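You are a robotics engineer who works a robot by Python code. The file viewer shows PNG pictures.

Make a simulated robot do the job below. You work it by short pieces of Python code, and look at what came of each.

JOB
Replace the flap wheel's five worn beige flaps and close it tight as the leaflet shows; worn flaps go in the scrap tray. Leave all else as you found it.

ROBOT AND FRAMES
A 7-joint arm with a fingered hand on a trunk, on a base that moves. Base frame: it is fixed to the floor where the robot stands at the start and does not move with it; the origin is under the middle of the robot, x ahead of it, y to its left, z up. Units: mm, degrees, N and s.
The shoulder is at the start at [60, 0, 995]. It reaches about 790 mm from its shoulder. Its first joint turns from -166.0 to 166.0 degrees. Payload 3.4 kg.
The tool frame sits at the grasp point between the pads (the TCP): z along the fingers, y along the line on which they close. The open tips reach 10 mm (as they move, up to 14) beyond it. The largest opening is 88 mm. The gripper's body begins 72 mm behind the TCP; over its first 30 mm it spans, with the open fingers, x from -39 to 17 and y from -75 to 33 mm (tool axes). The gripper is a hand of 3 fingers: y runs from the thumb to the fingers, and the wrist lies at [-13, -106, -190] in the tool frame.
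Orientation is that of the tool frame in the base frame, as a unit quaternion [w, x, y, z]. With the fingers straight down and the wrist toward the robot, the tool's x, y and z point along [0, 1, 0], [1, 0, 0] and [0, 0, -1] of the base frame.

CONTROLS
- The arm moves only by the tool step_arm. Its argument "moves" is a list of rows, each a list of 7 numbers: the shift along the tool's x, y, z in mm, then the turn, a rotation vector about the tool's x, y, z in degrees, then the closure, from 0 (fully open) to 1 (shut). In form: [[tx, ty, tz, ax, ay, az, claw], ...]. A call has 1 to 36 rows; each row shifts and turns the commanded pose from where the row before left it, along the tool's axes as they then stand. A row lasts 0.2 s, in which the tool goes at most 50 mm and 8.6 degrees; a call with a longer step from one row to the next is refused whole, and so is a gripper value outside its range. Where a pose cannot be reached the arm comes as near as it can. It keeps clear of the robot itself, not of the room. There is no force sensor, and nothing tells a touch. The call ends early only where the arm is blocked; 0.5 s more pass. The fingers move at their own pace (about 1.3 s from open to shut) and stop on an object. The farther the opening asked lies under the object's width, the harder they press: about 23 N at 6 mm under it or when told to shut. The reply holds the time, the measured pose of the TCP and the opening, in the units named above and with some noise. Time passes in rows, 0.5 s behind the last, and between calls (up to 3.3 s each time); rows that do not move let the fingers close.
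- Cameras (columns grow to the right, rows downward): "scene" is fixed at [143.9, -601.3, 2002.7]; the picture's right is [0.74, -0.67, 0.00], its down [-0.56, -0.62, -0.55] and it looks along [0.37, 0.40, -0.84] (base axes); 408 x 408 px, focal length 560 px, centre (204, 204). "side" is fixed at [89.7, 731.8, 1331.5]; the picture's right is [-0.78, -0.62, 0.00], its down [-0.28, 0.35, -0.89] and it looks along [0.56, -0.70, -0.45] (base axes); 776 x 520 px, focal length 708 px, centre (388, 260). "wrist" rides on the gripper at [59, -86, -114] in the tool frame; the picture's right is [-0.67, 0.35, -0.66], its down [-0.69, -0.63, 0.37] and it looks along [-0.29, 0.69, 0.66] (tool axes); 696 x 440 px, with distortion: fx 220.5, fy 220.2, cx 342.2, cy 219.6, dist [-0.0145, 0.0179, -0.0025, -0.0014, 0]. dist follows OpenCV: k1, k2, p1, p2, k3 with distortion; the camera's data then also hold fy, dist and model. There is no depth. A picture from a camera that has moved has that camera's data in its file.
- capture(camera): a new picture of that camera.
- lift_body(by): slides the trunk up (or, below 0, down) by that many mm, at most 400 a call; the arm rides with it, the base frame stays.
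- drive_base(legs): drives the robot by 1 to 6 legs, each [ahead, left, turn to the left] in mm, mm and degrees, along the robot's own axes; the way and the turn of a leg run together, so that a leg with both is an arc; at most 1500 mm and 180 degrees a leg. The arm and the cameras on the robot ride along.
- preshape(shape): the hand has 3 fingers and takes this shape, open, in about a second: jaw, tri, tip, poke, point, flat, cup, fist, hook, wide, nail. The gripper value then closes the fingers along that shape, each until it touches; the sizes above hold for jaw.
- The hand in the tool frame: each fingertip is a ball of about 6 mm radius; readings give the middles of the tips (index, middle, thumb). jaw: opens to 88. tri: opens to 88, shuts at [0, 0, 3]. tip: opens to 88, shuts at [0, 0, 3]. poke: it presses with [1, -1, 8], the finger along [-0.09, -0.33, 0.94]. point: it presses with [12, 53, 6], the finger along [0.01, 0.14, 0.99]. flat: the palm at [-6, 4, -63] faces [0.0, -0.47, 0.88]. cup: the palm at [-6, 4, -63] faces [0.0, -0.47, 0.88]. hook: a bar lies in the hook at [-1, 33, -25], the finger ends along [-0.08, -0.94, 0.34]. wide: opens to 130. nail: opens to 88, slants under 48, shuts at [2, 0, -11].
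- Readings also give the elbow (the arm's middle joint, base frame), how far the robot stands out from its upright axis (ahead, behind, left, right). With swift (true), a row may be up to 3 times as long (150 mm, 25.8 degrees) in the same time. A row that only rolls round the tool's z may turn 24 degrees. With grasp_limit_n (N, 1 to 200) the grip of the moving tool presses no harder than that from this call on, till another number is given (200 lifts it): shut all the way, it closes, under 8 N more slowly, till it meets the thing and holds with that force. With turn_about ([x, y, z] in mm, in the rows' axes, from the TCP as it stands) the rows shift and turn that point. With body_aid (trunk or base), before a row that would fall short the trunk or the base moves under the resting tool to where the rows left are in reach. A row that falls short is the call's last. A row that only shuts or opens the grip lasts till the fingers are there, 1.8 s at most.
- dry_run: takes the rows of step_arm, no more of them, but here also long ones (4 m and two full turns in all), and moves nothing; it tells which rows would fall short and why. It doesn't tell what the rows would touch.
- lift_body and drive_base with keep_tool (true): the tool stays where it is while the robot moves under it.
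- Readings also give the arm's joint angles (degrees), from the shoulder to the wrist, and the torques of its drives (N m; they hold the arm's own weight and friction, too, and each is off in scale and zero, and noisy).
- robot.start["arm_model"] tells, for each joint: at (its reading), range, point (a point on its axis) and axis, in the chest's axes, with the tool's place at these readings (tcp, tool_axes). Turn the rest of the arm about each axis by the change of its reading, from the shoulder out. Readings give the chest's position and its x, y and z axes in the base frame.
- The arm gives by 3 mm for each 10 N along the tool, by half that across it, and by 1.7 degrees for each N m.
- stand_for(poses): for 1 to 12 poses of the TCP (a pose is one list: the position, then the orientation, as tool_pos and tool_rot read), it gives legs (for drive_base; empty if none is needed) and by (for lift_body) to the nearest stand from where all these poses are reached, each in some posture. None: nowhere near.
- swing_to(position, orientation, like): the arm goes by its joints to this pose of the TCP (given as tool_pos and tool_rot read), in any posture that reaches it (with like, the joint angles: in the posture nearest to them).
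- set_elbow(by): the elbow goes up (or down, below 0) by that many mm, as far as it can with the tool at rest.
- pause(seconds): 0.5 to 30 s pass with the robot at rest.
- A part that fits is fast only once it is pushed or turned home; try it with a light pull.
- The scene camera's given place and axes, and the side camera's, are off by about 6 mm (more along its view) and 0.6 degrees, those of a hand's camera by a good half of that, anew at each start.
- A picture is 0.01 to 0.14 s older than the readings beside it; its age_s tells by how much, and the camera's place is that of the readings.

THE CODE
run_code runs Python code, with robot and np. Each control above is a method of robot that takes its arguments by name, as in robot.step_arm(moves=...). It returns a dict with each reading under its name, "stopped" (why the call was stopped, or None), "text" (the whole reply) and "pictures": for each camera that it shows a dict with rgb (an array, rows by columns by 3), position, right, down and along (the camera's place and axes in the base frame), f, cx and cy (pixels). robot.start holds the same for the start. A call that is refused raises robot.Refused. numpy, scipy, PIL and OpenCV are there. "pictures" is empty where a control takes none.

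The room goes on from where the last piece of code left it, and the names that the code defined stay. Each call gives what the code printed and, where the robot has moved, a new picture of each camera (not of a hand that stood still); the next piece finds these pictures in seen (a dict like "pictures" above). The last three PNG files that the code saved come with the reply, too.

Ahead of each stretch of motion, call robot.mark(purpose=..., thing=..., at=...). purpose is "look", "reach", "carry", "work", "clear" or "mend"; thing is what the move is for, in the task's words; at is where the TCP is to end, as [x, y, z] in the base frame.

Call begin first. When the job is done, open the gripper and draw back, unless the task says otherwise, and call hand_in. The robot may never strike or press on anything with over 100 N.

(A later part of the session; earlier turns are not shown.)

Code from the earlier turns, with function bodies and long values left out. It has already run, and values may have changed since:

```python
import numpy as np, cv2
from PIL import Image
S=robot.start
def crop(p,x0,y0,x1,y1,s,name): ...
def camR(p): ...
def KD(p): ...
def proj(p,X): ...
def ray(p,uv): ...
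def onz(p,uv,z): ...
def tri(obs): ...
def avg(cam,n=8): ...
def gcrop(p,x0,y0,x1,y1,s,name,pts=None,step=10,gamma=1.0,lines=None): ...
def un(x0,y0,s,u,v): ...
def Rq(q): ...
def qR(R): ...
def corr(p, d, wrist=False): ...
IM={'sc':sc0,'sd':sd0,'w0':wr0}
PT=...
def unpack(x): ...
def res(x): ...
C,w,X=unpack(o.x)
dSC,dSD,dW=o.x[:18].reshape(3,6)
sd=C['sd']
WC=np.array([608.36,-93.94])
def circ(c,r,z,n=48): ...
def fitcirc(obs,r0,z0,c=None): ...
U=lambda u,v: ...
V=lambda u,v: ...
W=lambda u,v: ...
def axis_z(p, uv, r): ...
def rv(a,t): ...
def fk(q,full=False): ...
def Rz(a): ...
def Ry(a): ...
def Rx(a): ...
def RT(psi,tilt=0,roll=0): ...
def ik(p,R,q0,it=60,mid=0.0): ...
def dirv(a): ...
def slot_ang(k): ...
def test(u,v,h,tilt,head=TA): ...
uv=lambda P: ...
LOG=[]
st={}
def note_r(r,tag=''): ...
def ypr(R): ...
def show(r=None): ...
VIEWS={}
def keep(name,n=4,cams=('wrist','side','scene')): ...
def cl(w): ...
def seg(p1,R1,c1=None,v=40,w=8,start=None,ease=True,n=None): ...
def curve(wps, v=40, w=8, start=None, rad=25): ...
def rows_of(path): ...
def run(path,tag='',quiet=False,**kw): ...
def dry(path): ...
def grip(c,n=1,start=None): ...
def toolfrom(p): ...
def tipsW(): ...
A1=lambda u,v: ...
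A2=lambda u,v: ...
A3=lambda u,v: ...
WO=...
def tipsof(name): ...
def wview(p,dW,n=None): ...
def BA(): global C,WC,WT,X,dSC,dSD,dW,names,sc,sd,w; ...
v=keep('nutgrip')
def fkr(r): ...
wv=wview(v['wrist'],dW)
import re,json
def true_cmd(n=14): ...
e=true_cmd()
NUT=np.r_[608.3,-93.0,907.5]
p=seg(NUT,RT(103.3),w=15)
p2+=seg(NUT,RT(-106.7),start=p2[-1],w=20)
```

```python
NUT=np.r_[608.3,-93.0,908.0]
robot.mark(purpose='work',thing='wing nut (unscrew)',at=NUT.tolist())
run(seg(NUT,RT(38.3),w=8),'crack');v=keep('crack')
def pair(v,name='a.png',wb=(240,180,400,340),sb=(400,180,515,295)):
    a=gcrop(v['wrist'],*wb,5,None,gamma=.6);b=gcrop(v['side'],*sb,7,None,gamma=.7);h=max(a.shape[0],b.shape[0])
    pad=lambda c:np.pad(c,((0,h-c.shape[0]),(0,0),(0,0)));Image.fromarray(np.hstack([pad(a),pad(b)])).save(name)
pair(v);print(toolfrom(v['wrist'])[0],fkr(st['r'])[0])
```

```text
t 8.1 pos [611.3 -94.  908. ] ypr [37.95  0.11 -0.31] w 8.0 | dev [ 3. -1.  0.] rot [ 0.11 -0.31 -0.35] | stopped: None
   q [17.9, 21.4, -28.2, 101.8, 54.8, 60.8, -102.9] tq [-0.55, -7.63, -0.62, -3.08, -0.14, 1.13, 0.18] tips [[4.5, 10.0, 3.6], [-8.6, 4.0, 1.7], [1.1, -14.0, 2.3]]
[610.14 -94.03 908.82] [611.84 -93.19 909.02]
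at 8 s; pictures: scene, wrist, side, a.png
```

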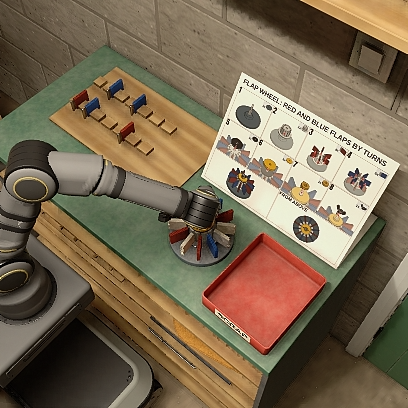

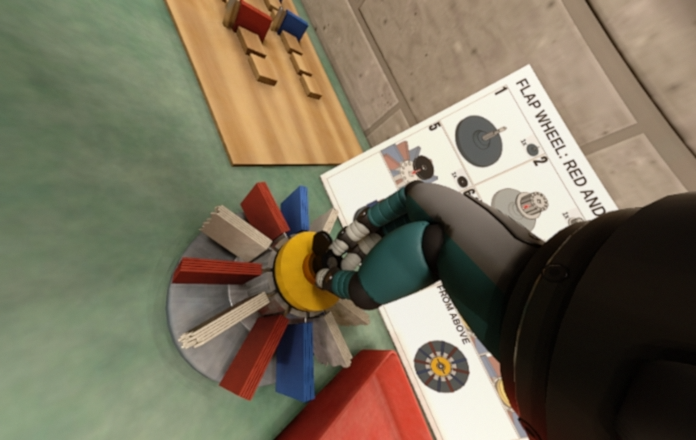

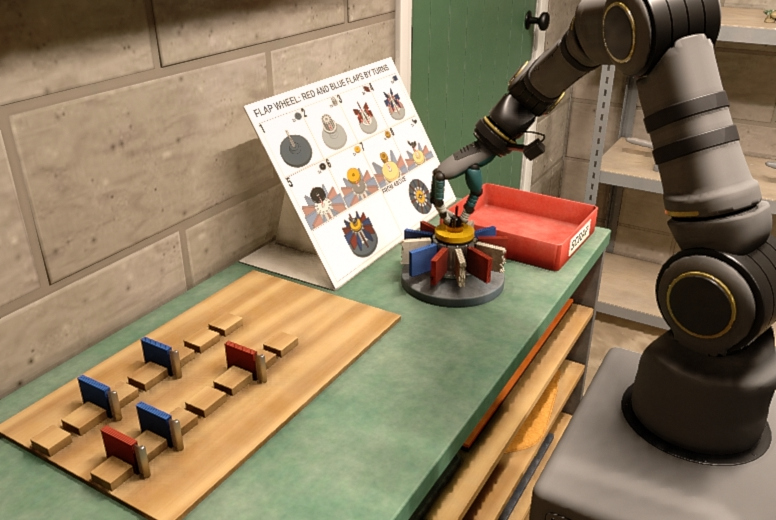

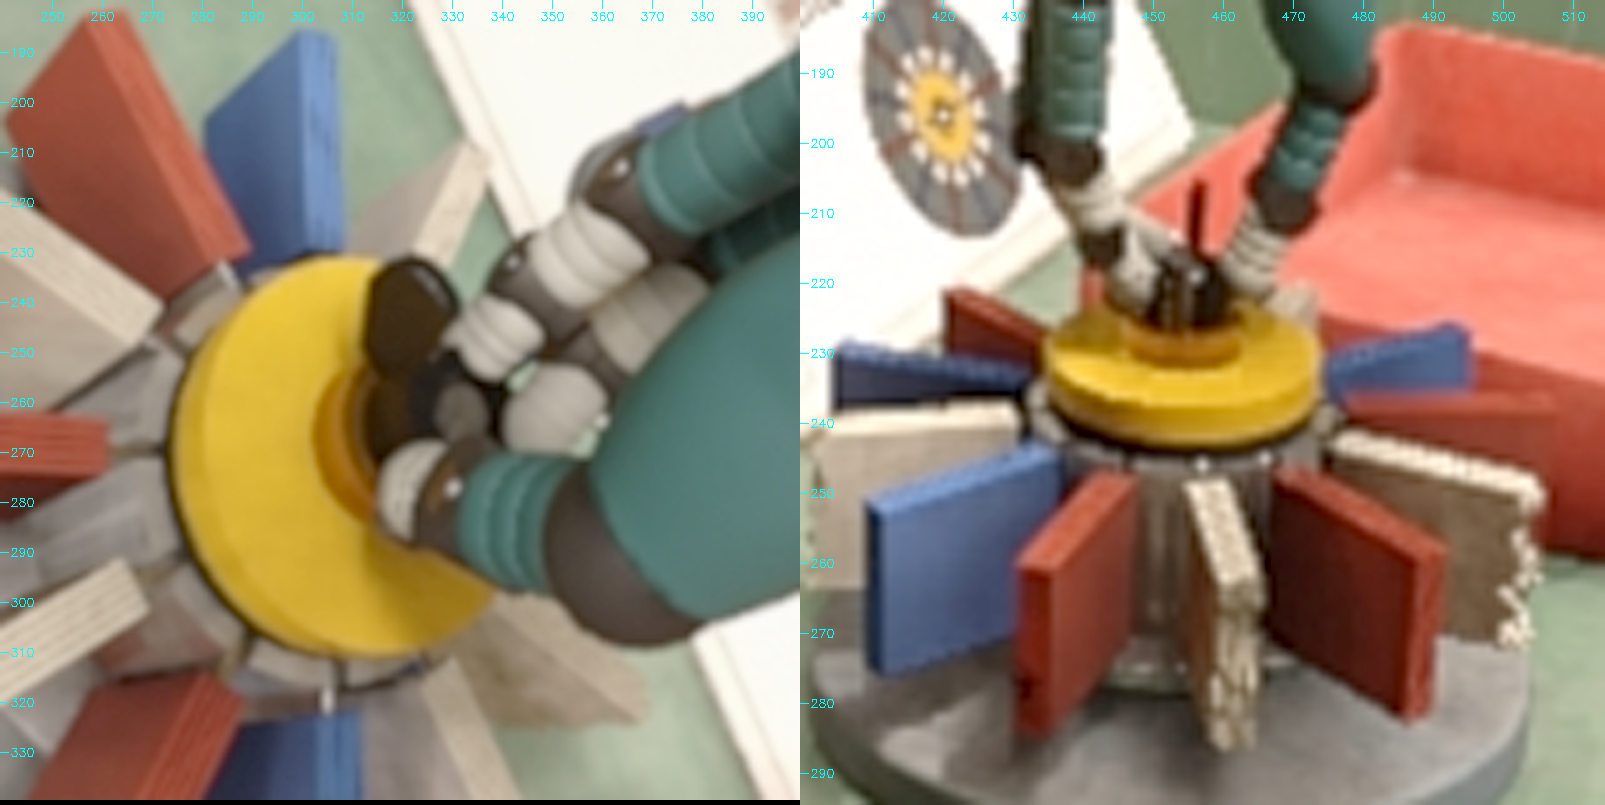

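```python
p=seg(NUT,RT(106),w=16)
try: run(p,'stroke1')
except robot.Refused as ex: print(ex)
v=keep('stroke1');pair(v);print(toolfrom(v['wrist'])[0],fkr(st['r'])[0])
gcrop(v['scene'],175,190,230,245,14,'b.png',gamma=.6)
```

```text
t 9.9 pos [610.9 -90.4 908.8] ypr [106.21   0.31  -0.53] w 7.2 | dev [2.6 2.6 0.8] rot [ 0.6  -0.15  0.21] | stopped: None
   q [25.4, 45.7, -19.6, 62.9, 37.4, 103.6, -142.7] tq [1.88, -11.54, -3.2, -4.25, -0.73, 0.25, 0.1] tips [[4.5, 10.0, 3.6], [-10.6, 4.8, 3.1], [-0.3, -13.0, 0.9]]
[608.9  -91.61 909.9 ] [610.78 -89.84 909.1 ]
at 10 s; pictures: scene, wrist, side, a.png, b.png
```

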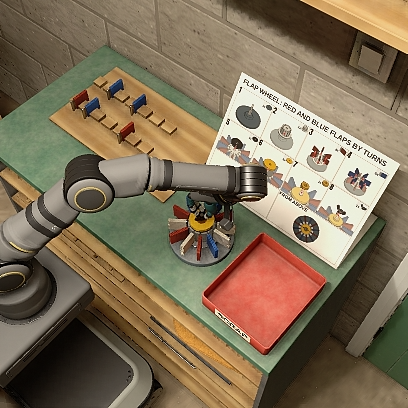

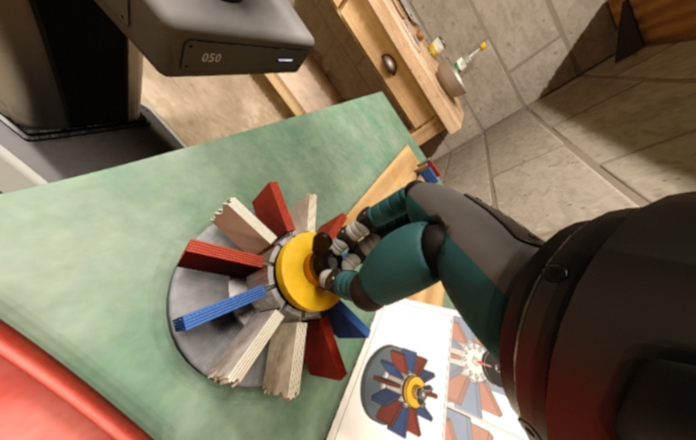

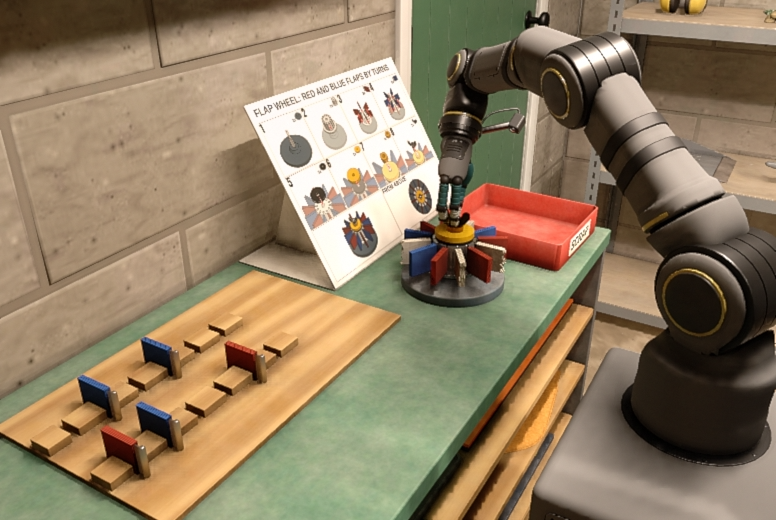

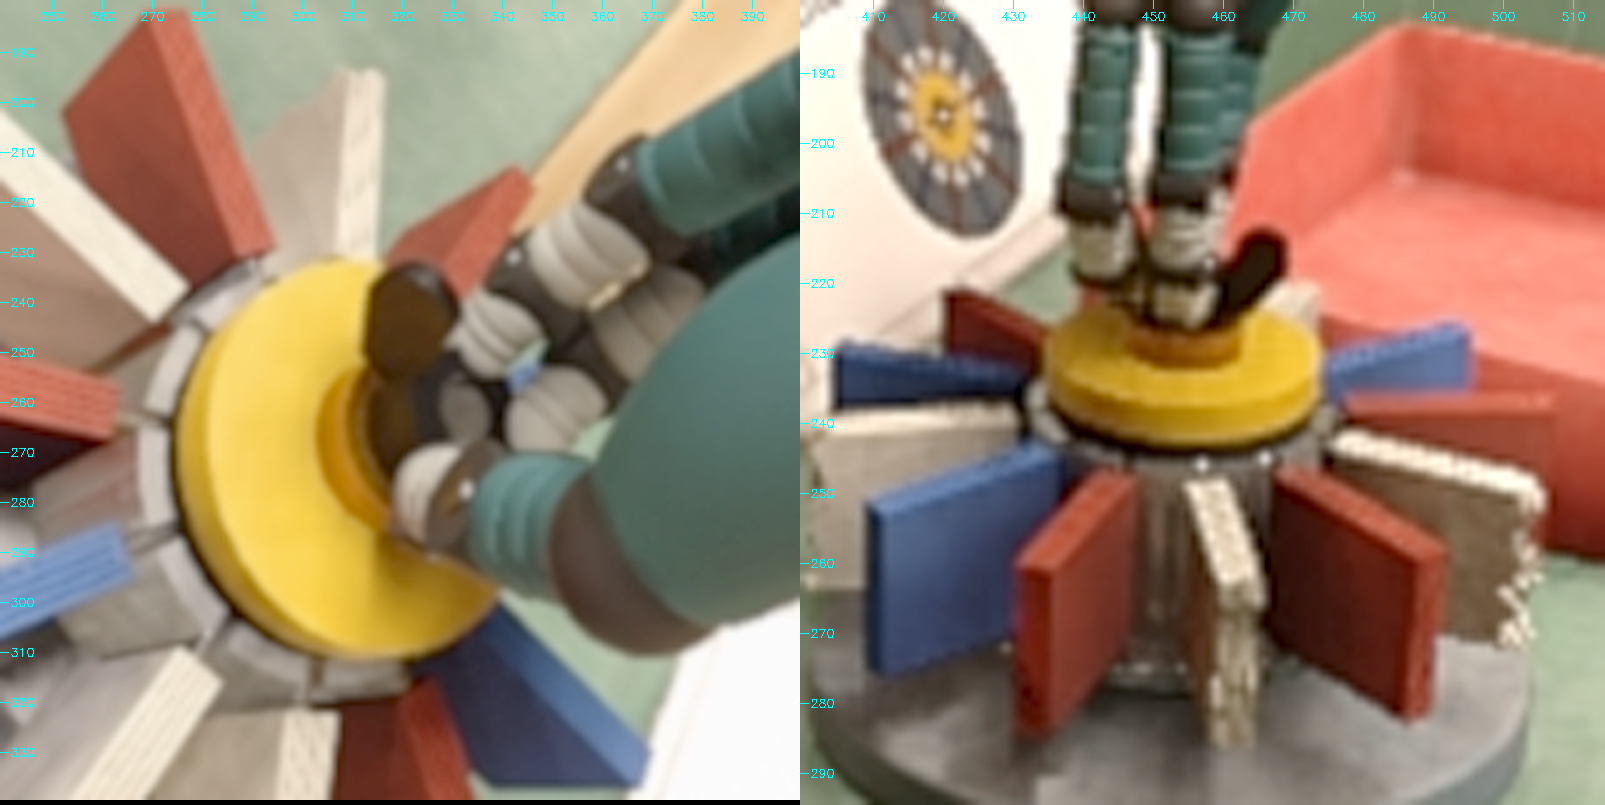

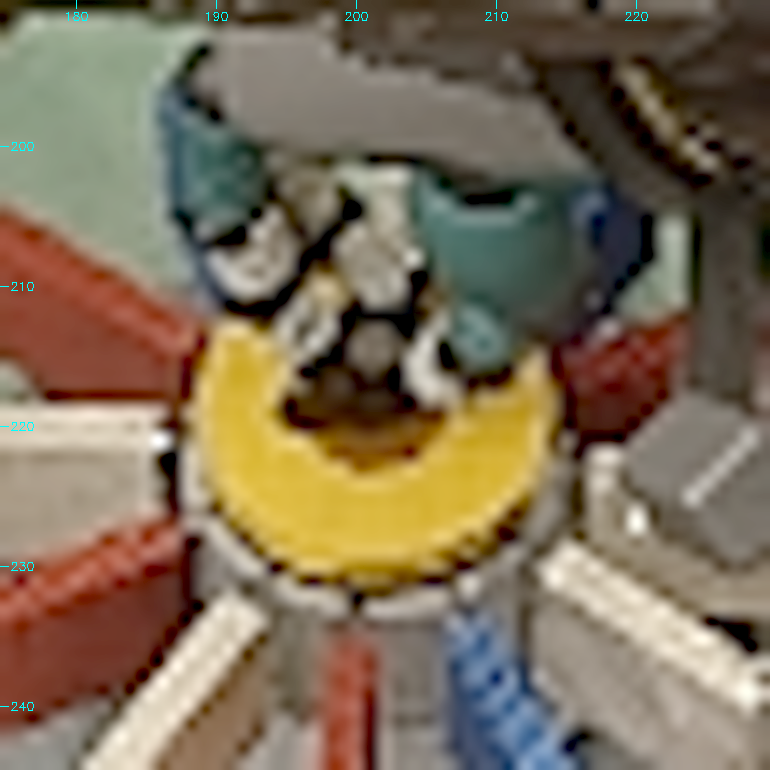

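```python
wv=wview(v['wrist'],dW)
allp=np.r_[np.array(list(X.values())),tipsW()]
gcrop(wv,160,160,400,410,5,'a.png',pts=proj(wv,allp),gamma=.8)
# wing tip centres, in the start pictures and now
print(tri([(sd,un(400,180,7,1268-800,245)),(wv,un(240,180,5,415,290))]))
w3=wview(VIEWS['nutgrip']['wrist'],dW)
print(tri([(sd,un(410,170,10,412,470)),(w3,un(240,180,7,575,450))]))
w4=wview(VIEWS['crack']['wrist'],dW)
gcrop(w4,160,160,400,410,5,'b.png',pts=proj(w4,allp),gamma=.8)
```

```text
(array([588.85, -94.79, 916.3 ]), [array([0.47, 0.26]), array([1.07, 0.51])])
(array([604.  , -74.77, 916.21]), [array([0.02, 0.02]), array([ 0.05, -0.06])])
at 10 s; pictures: a.png, b.png
```

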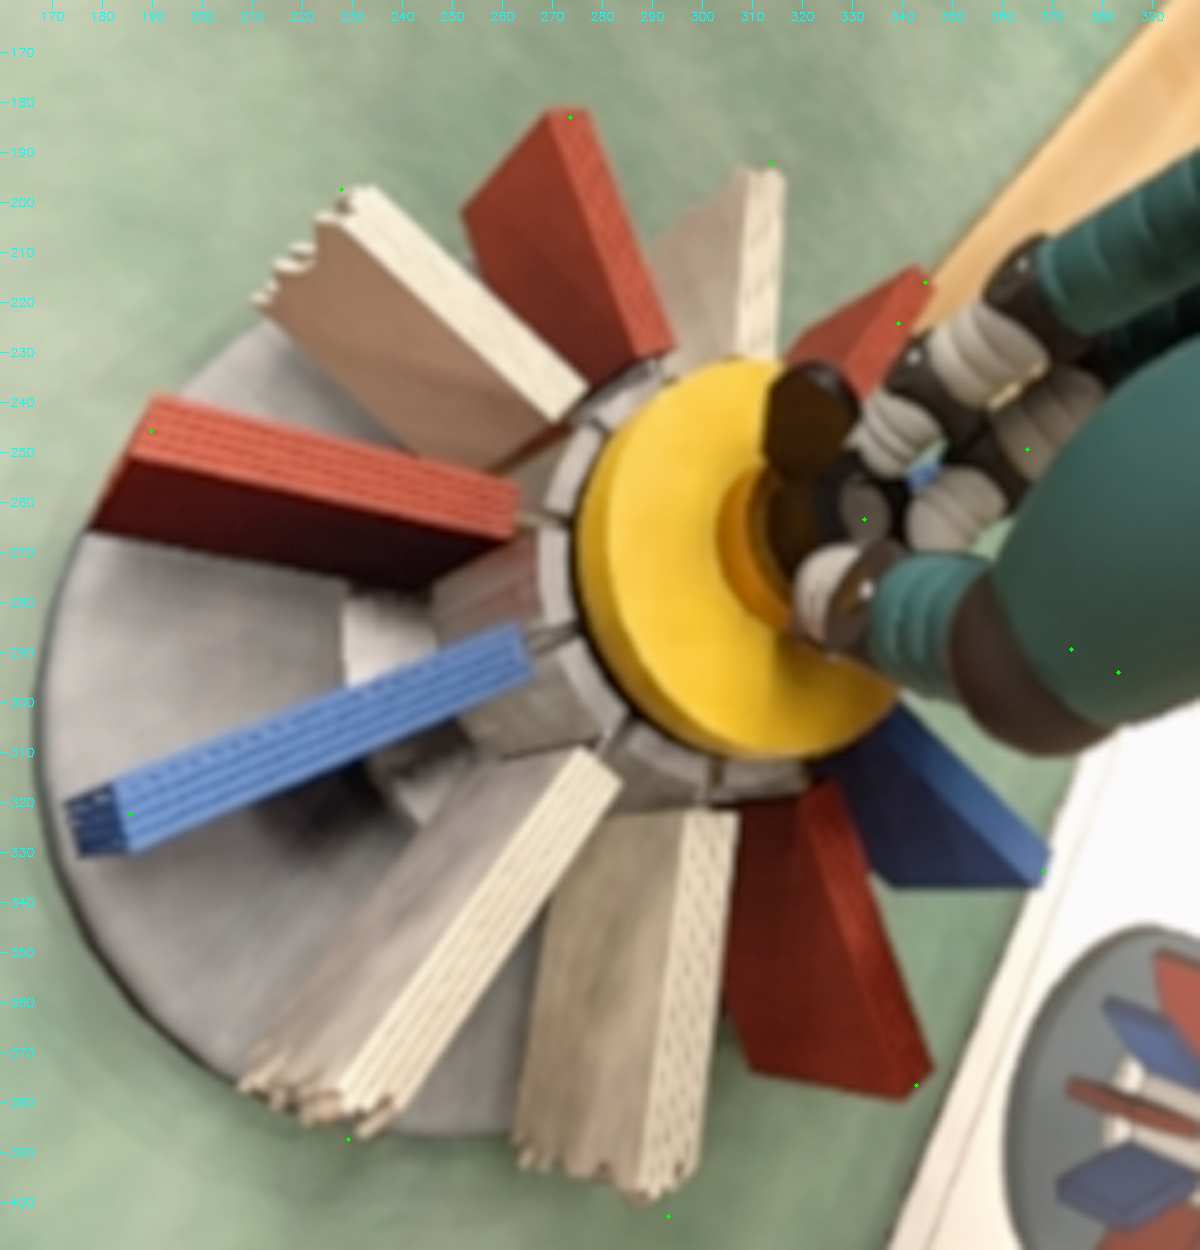

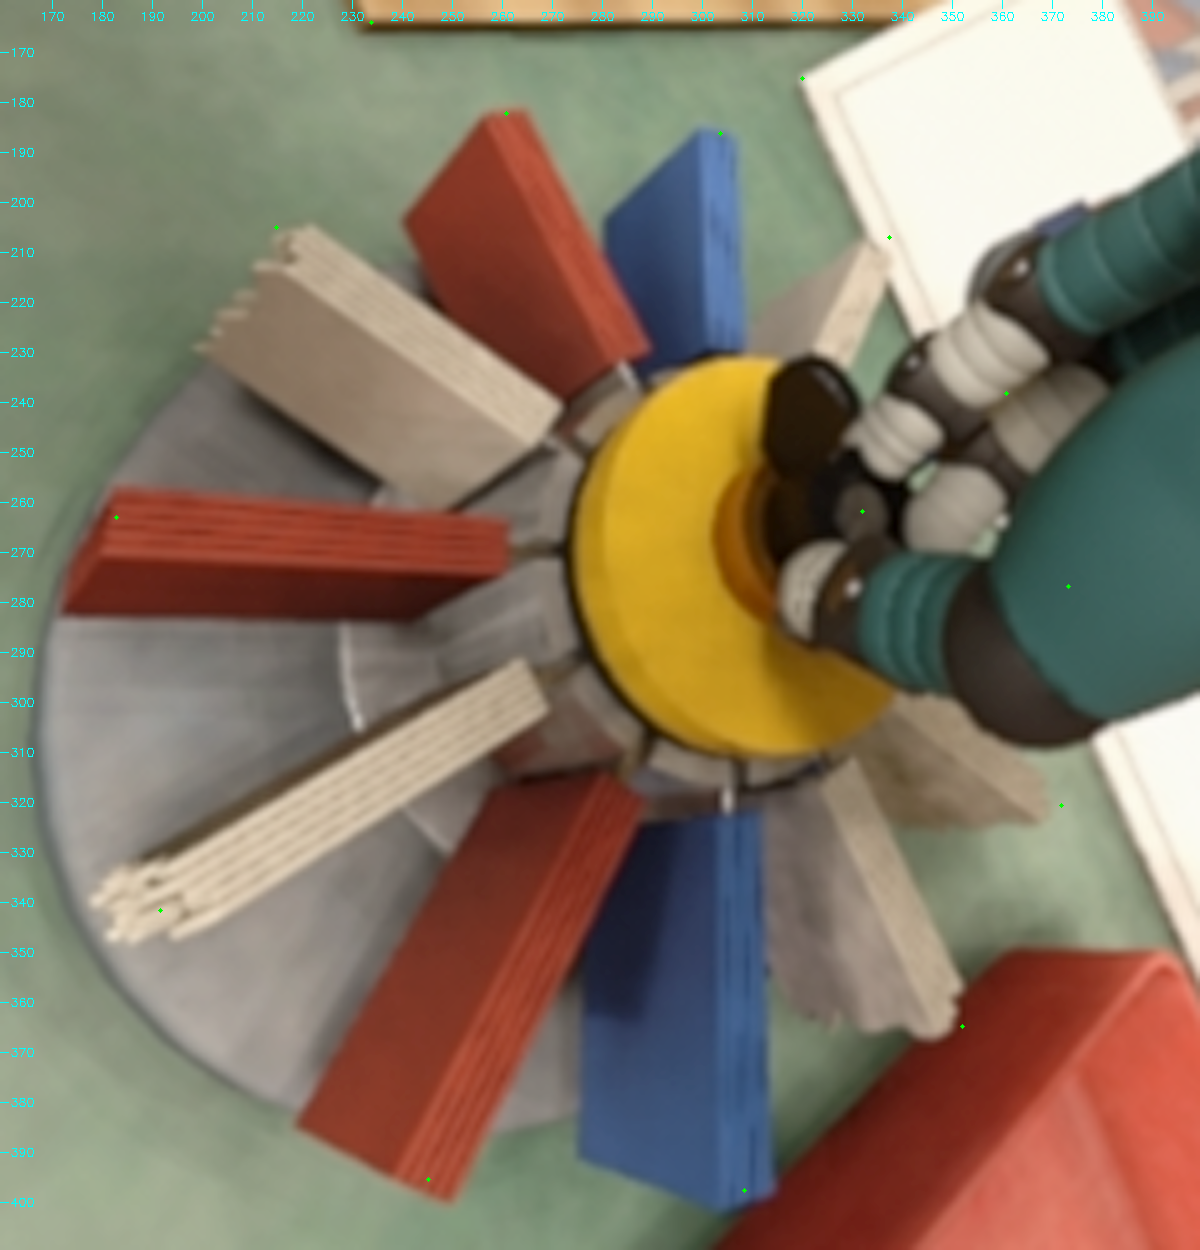

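```python
B5=lambda u,v:un(160,160,5,u,v)
IM['w3']=VIEWS['stroke1']['wrist'];IM['w4']=VIEWS['crack']['wrist']
PT['spindle'].update(w3=B5(864,512),w4=B5(861,513));PT['lBL'].update(w4=B5(800,76))
WO+=[('w3',8,B5(567,108)),('w3',6,B5(142,426)),('w3',5,B5(120,817)),('w3',2,B5(920,1084)),('w3',1,B5(1046,870)),('w3',10,B5(928,276)),
     ('w4',10,B5(506,112)),('w4',11,B5(718,131)),('w4',8,B5(107,521)),('w4',6,B5(424,1188)),('w4',5,B5(747,1200))]
AXIS=np.r_[WC]
def about(psi0,psi1,z0,z1,c,off=(0,0),w=18,axis=None):
    axis=AXIS if axis is None else axis
    n=int(np.ceil(abs(psi1-psi0)/w+1));wt=np.ones(n)
    if n>=3: wt[0]=wt[-1]=.5
    out=[]
    for s in np.cumsum(wt)/wt.sum():
        R=RT(psi0+(psi1-psi0)*s);out.append((np.r_[axis,z0+(z1-z0)*s]-R@np.r_[off,0],R,c))
    return out
AXIS=np.array([608.3,-93.0])
robot.mark(purpose='work',thing='wing nut (unscrew)',at=NUT.tolist())
p=grip(cl(54))+about(106,-84,908,908,cl(54),w=20)
run(p,'back1');v=keep('back1');pair(v);print(toolfrom(v['wrist'])[0],fkr(st['r'])[0]);print(st['r']['text'])
```

```text
t 14.3 pos [609.  -93.5 907.3] ypr [-84.16  -0.34  -0.02] w 54.2 | dev [ 0.7 -0.5 -0.7] rot [ 0.02 -0.34 -0.16] | stopped: None
   q [-46.5, 45.9, -80.5, 106.2, 14.9, 48.0, 60.2] tq [-0.24, -7.66, -5.04, -3.45, -0.25, -0.22, 0.02] tips [[4.8, 33.1, 3.4], [-9.0, 32.9, 3.7], [0.3, -33.3, 3.3]]
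[609.5  -92.5  909.42] [609.92 -92.12 908.74]
time: 14.3
tool_pos: [609.0, -93.5, 907.3]
tool_rot: [0.0, 0.999, 0.051, 0.003]
grip_width: 54.2
shape: jaw
fingertips: [[4.8, 33.1, 3.4], [-9.0, 32.9, 3.7], [0.3, -33.3, 3.3]]
joint angles: [-46.5, 45.9, -80.5, 106.2, 14.9, 48.0, 60.2]
joint torques: [-0.24, -7.66, -5.04, -3.45, -0.25, -0.22, 0.02]
elbow: [342.5, 192.4, 1171.5]
joints allow a turn about the tool's z of: [90.0, -60.0]
trunk travel left (down, up): [-468.0, 122.0]
robot x, y, heading: [141.4, 47.2, 7.6]
stands out: [524.0, 263.0, 276.0, 264.0]
chest position: [142.3, 50.0, 994.7]
chest axes: [[0.9912, 0.1326, 0.0002], [-0.1326, 0.9912, -0.0006], [-0.0002, 0.0005, 1.0]]
at 14 s; pictures: scene, wrist, side, a.png
```

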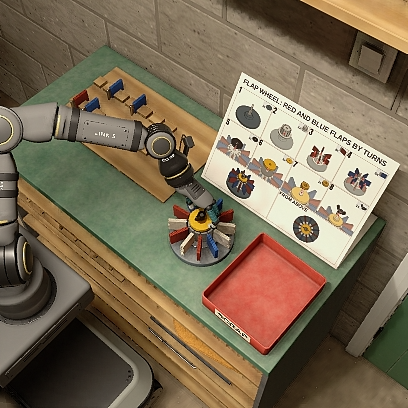

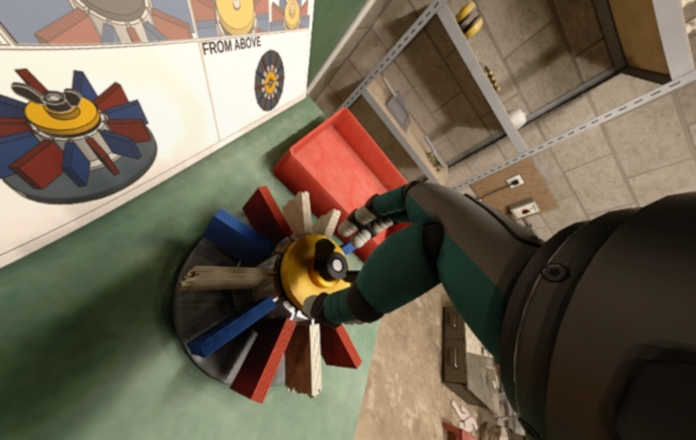

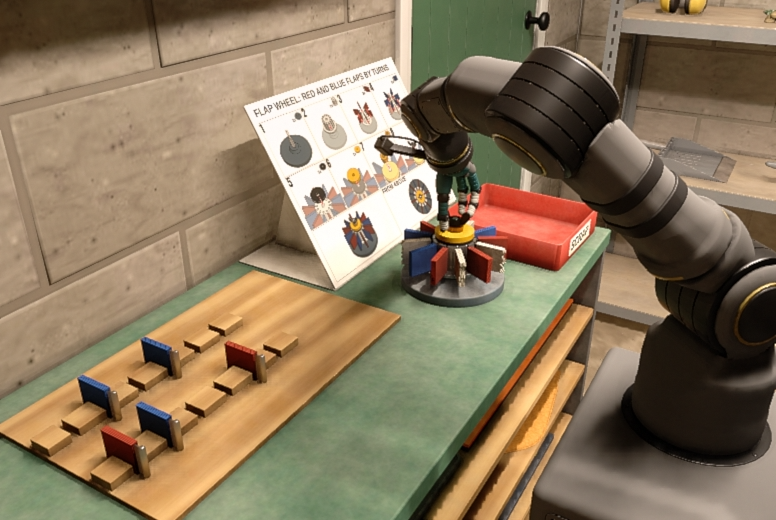

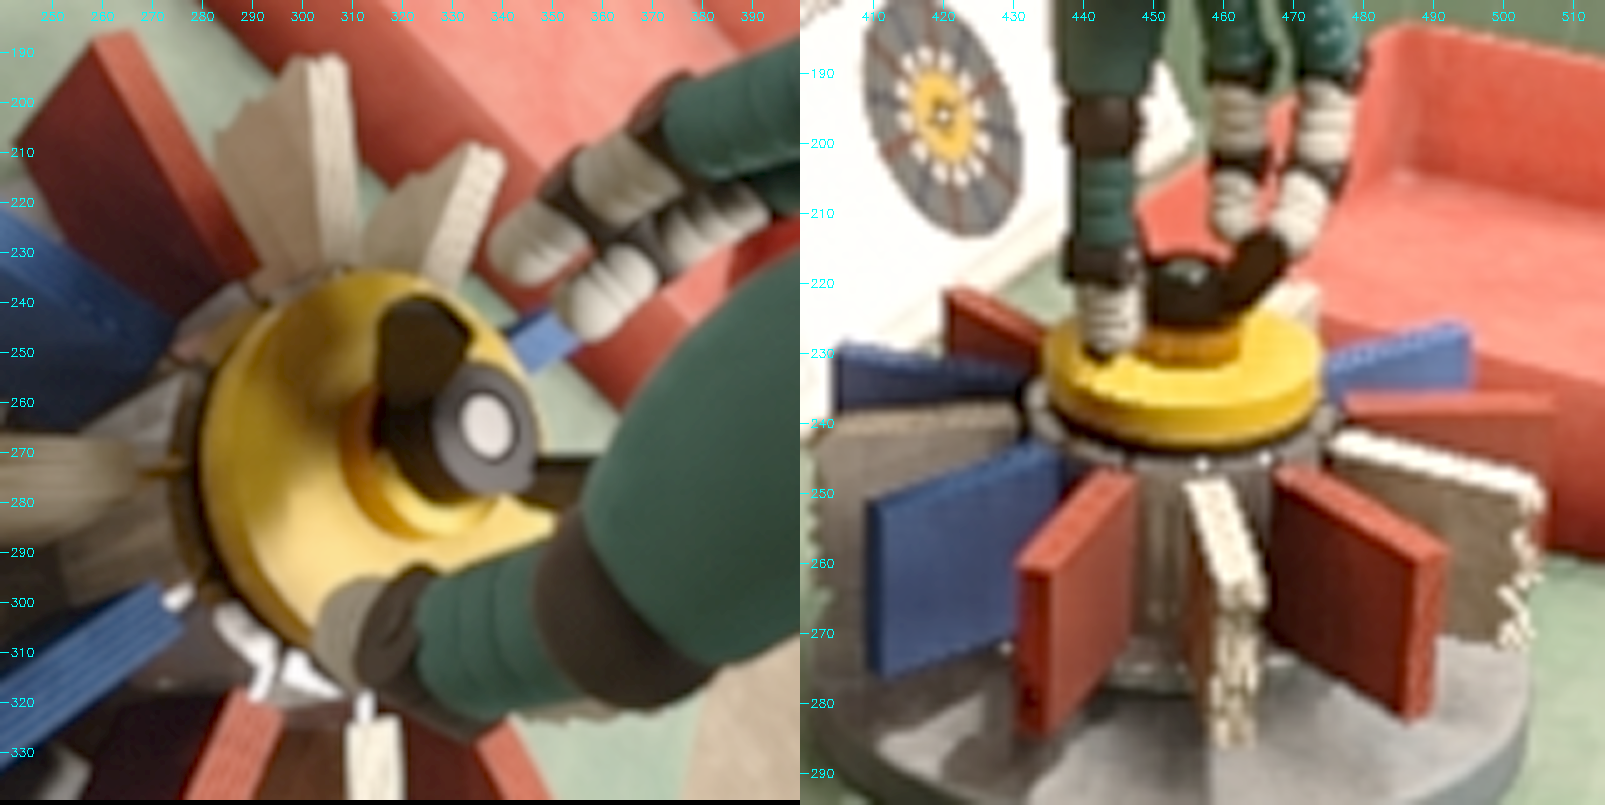

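```python
wv=wview(v['wrist'],dW);gcrop(wv,160,160,400,410,5,'b.png',pts=proj(wv,allp),gamma=.7)
p=about(-84,-84,908,908,1.0,off=(-1.5,0))+about(-84,102,908,908.5,1.0,off=(-1.5,0),w=18)
try: run(p,'stroke2',grasp_limit_n=12)
except robot.Refused as ex: print(ex)
v=keep('stroke2');pair(v);print(toolfrom(v['wrist'])[0],fkr(st['r'])[0])
```

```text
Traceback (most recent call last):
  File "code23", line 2, in <module>
    wv=wview(v['wrist'],dW);gcrop(wv,160,160,400,410,5,'b.png',pts=proj(wv,allp),gamma=.7)
                            ~~~~~^^^^^^^^^^^^^^^^^^^^^^^^^^^^^^^^^^^^^^^^^^^^^^^^^^^^^^^^^
  File "code3", line 45, in gcrop
    for u,v in pts: cv2.circle(c,f(u,v),2,(0,255,0),-1)
                    ~~~~~~~~~~^^^^^^^^^^^^^^^^^^^^^^^^^
cv2.error: OpenCV(4.12.0) :-1: error: (-5:Bad argument) in function 'circle'
> Overload resolution failed:
>  - Can't parse 'center'. Sequence item with index 0 has a wrong type
>  - Can't parse 'center'. Sequence item with index 0 has a wrong type
at 14 s; pictures: none, as the robot has not moved
```

```python
def vis(p,Xs):
    Xs=np.atleast_2d(Xs);ok=((Xs-p['position'])@camR(p)[2])>20;q=proj(p,Xs[ok]);return q[(abs(q)<2000).all(1)]
gcrop(wv,160,160,400,410,5,'b.png',pts=vis(wv,allp),gamma=.7)
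p=about(-84,-84,908,908,1.0,off=(-1.5,0))+about(-84,102,908,908.5,1.0,off=(-1.5,0),w=18)
try: run(p,'stroke2',grasp_limit_n=12)
except robot.Refused as ex: print(ex)
v=keep('stroke2');pair(v);print(toolfrom(v['wrist'])[0],fkr(st['r'])[0])
```

```text
t 17.6 pos [609.5 -93.9 908.1] ypr [102.17   0.23   0.02] w 13.2 | dev [ 2.67 -0.59 -0.4 ] rot [ 0.02 -0.23  0.17] | stopped: None
   q [24.6, 44.5, -21.5, 65.4, 39.3, 101.6, -140.9] tq [0.33, -11.3, -1.57, -3.39, -0.25, 1.35, 0.17] tips [[4.4, 13.1, 3.3], [-8.4, 10.1, 2.8], [-0.4, -13.0, 2.5]]
[608.26 -93.   908.18] [611.14 -93.23 908.29]
at 18 s; pictures: scene, wrist, side, b.png, a.png
```

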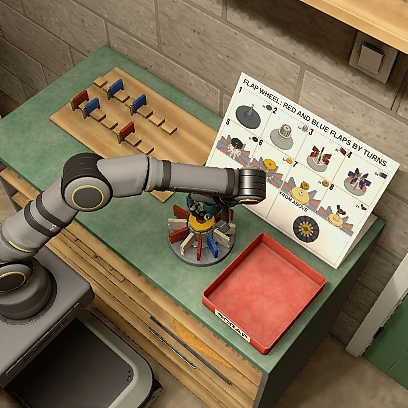

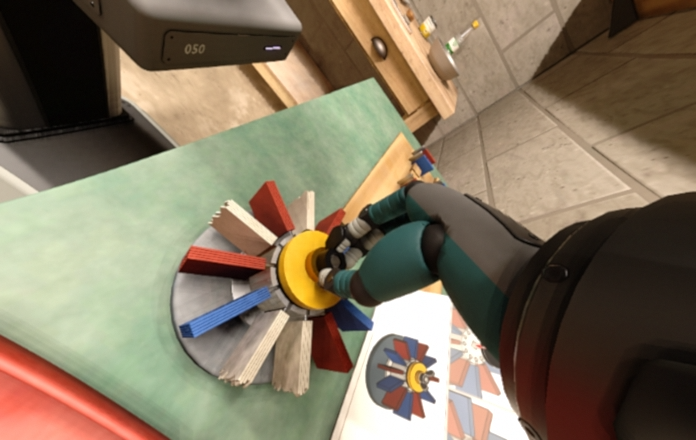

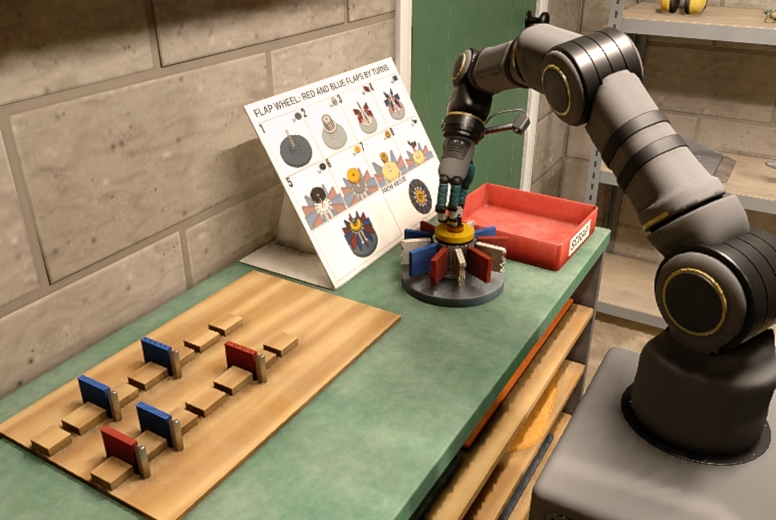

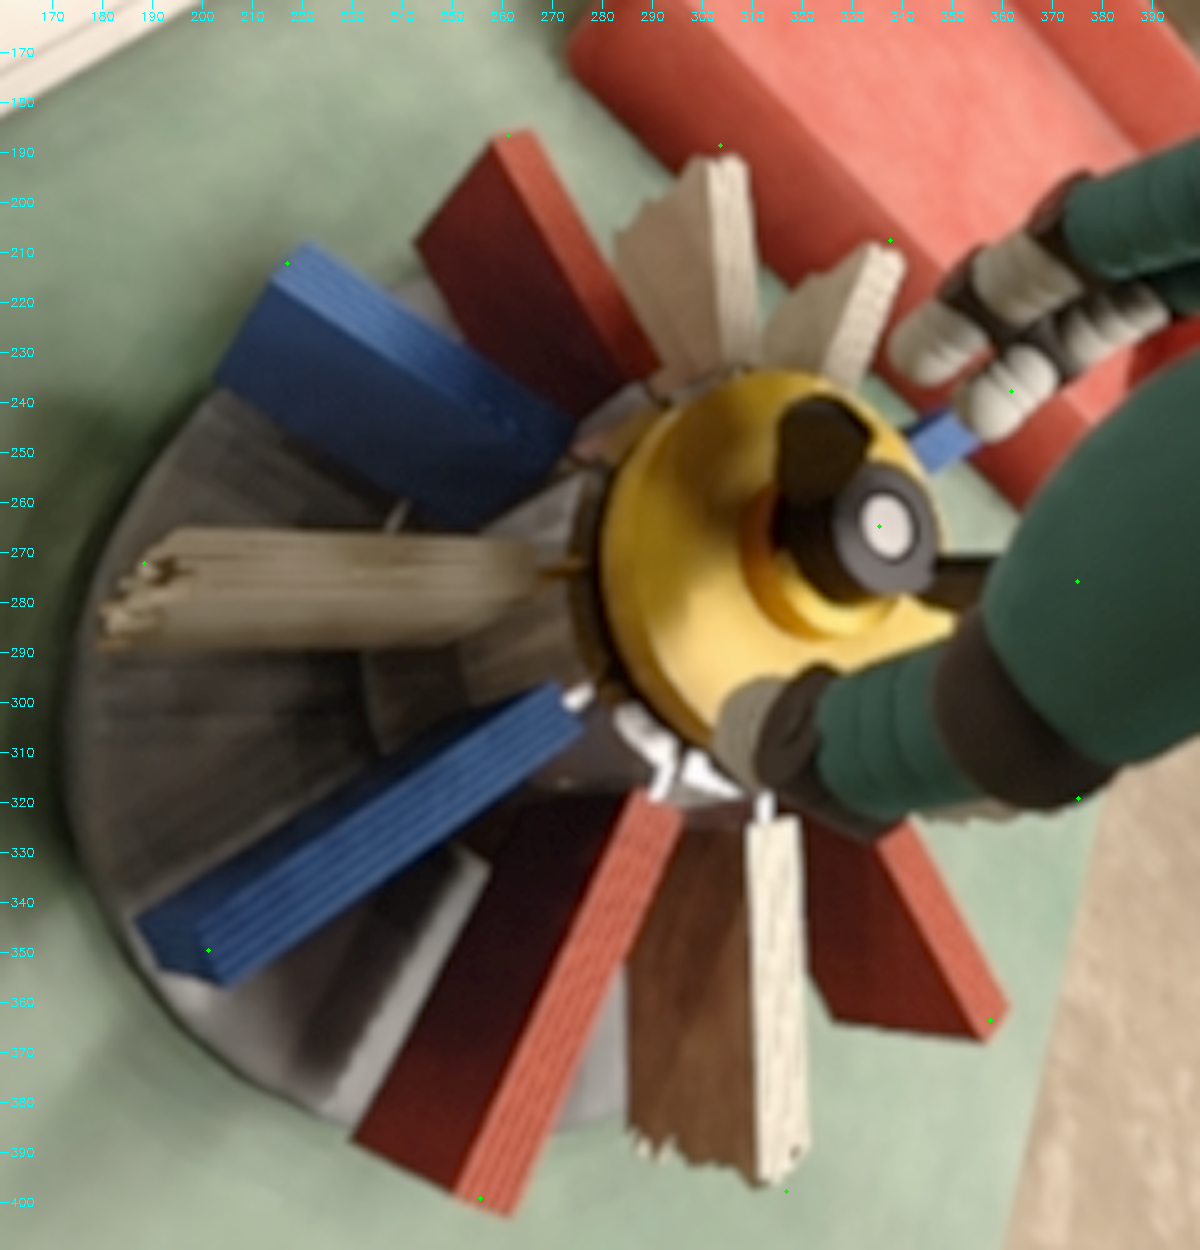

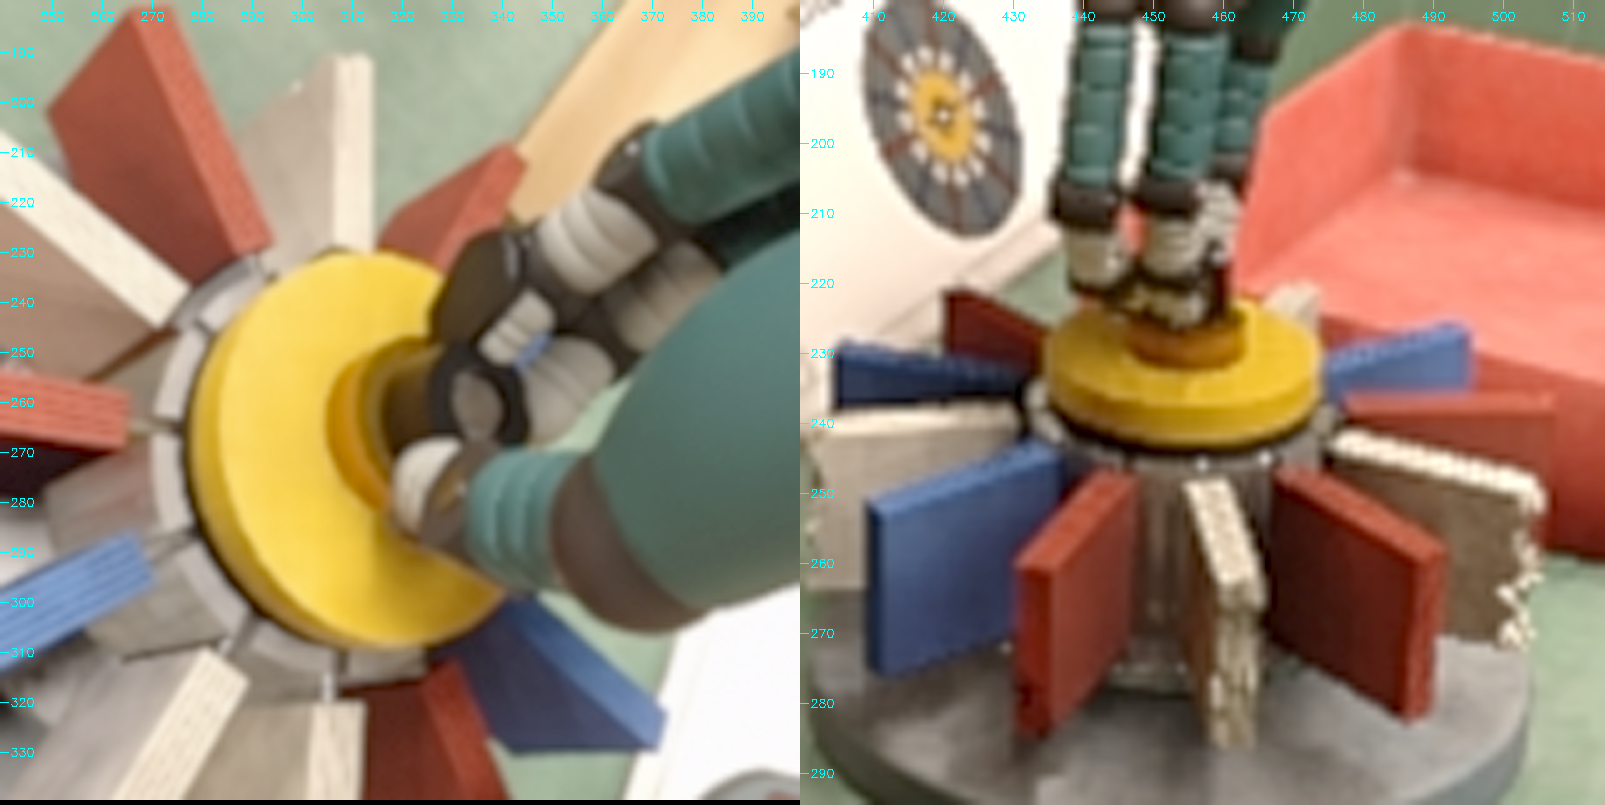

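```python
IM['w5']=VIEWS['back1']['wrist']
PT['spindle'].update(w5=B5(888,526))
WO+=[('w5',2,B5(513,134)),('w5',1,B5(290,263)),('w5',11,B5(208,957)),('w5',10,B5(486,1202)),('w5',8,B5(998,1026))]
BA()
wv=wview(v['wrist'],dW)
def nutmodel(ang,dz=0,c=None):
    c=WC if c is None else c;L=[circ(c,8.3,906.6+dz),circ(c,9,896.5+dz)]
    for s in (0,180):
        d=dirv(ang+s);L.append(np.array([np.r_[c,z+dz]+r*d for r,z in [(8,897.5),(16,902),(22,911),(22,916),(19,918.5),(15,916),(8,906)]]))
    return L
gcrop(wv,300,210,380,290,12,'a.png',gamma=.55,lines=[proj(wv,l) for l in nutmodel(140,1)])
q=corr(v['side'],dSD);gcrop(q,430,195,480,245,18,'b.png',gamma=.55,lines=[proj(q,l) for l in nutmodel(140,1)])
wv=wview(VIEWS['back1']['wrist'],dW);gcrop(wv,300,220,380,300,12,'c.png',gamma=.55,lines=[proj(wv,l) for l in nutmodel(186,.3)])
```

```text
[[ 1.29 -5.21  6.76 -0.12  0.33  0.02]
 [ 2.69  2.34 -0.89 -0.22  0.22 -0.03]
 [-0.24 -1.73 -1.14  0.19 -0.37  0.07]] 
wheel [607.78 -92.76 873.34  42.57  81.48] rms 0.6579767009486942 
sig [0.57 0.54 0.69 0.13 0.12 0.12 0.3  0.29 0.68 0.15 0.26]
spindle [607.62 -92.72 907.22] board [602.36  46.39 806.  ] table [ 491.41 -433.55  800.65]
tips res [array([ 0.04, -0.02]), array([ 0.22, -1.52])]
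at 18 s; pictures: a.png, b.png, c.png
```

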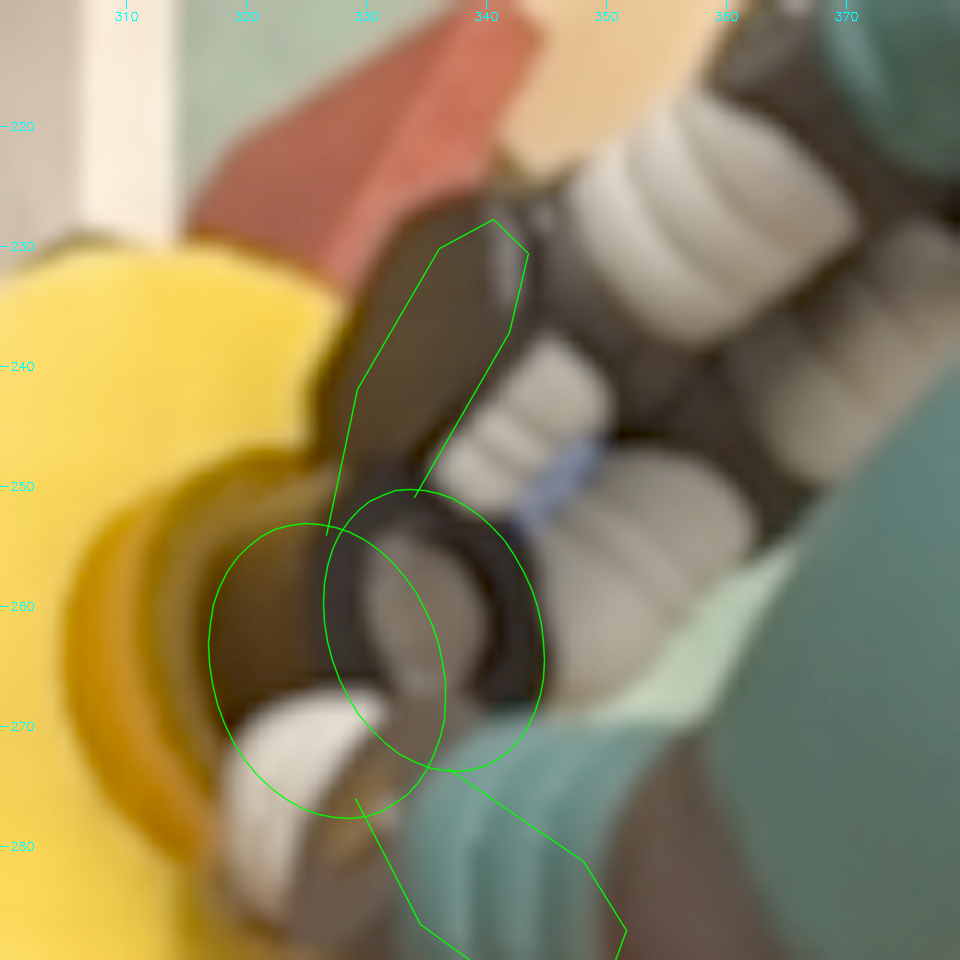

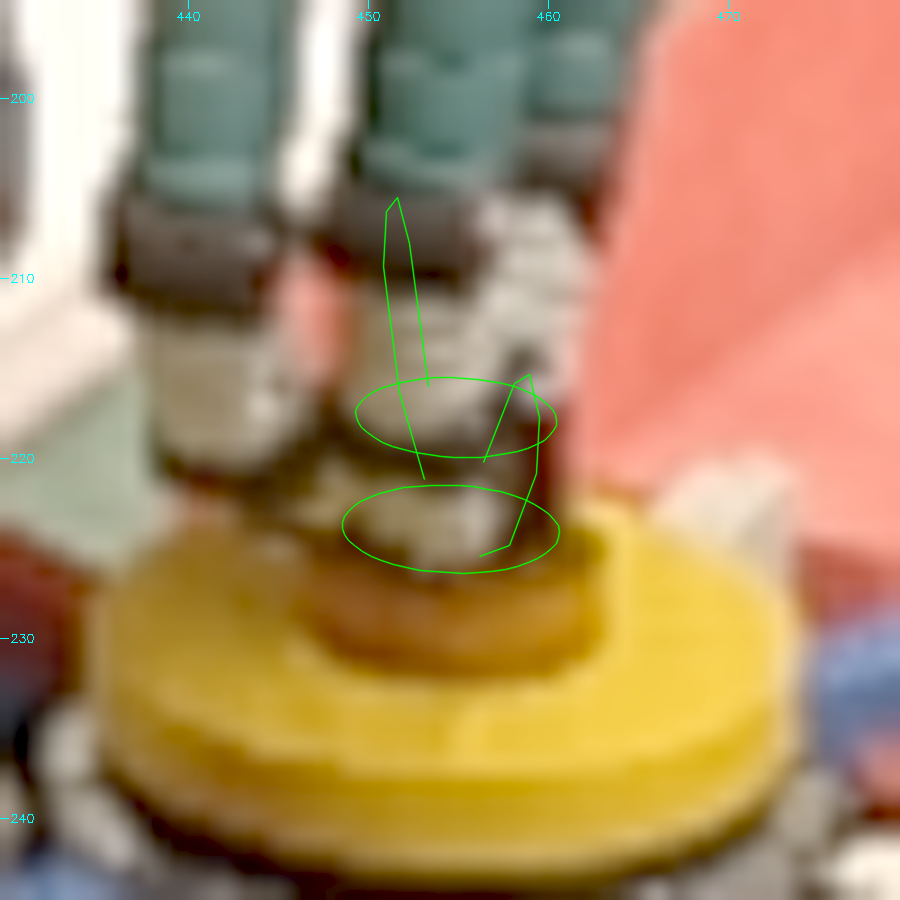

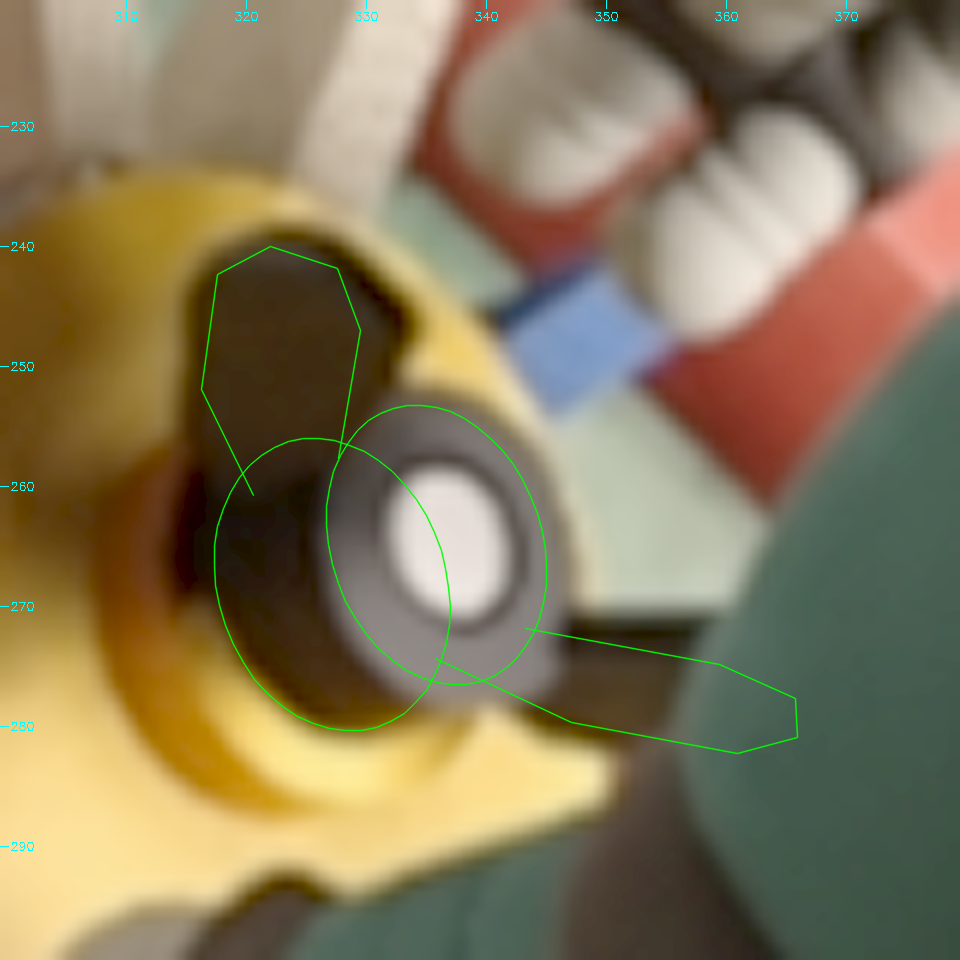

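```python
AXIS=WC.copy()
def stroke(psi0,psi1,z,rise=0.,force=12,off=(-1.5,0),wopen=52):
    cur=ypr(st['cR'])[0]
    p=grip(cl(wopen))+about(cur,psi0,st['cp'][2],z,cl(wopen),off=off,w=22)
    # begin to close over the last part of the swing
    p[-1]=(p[-1][0],p[-1][1],cl(36))
    p+=grip(1.0,1,p[-1])+about(psi0,psi1,z,z+rise,1.0,off=off,w=20)
    return p
p=stroke(-126,100,908.5,1.0);print(len(p));dry(p)
run(p,'stroke3',grasp_limit_n=12)
v=keep('stroke3');print(toolfrom(v['wrist'])[0],fkr(st['r'])[0])
wv=wview(v['wrist'],dW)
gcrop(wv,295,210,375,290,12,'a.png',gamma=.55,lines=[proj(wv,l) for l in nutmodel(188,2)])
q=corr(v['side'],dSD);gcrop(q,430,195,480,245,18,'b.png',gamma=.55,lines=[proj(q,l) for l in nutmodel(188,2)])
```

```text
27
every row is in reach
fingertips at the last pose, as now bent (base frame): [[600.0, -81.0, 906.0], [614.0, -82.0, 906.0], [609.0, -106.0, 907.0]]
t 26.7 pos [604.7 -94.  908.7] ypr [100.21  -0.02   0.23] w 11.2 | dev [-1.6  -0.98 -0.8 ] rot [-0.23 -0.02  0.21] | stopped: None
   q [24.9, 43.1, -21.2, 67.5, 39.1, 100.2, -139.6] tq [-1.15, -12.59, -0.17, -6.32, 0.95, -0.78, -0.3] tips [[6.5, 9.5, 2.7], [-10.0, 11.8, 2.4], [1.9, -10.5, 2.3]]
[603.6  -93.47 909.62] [605.85 -95.54 908.8 ]
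at 27 s; pictures: scene, wrist, side, a.png, b.png
```

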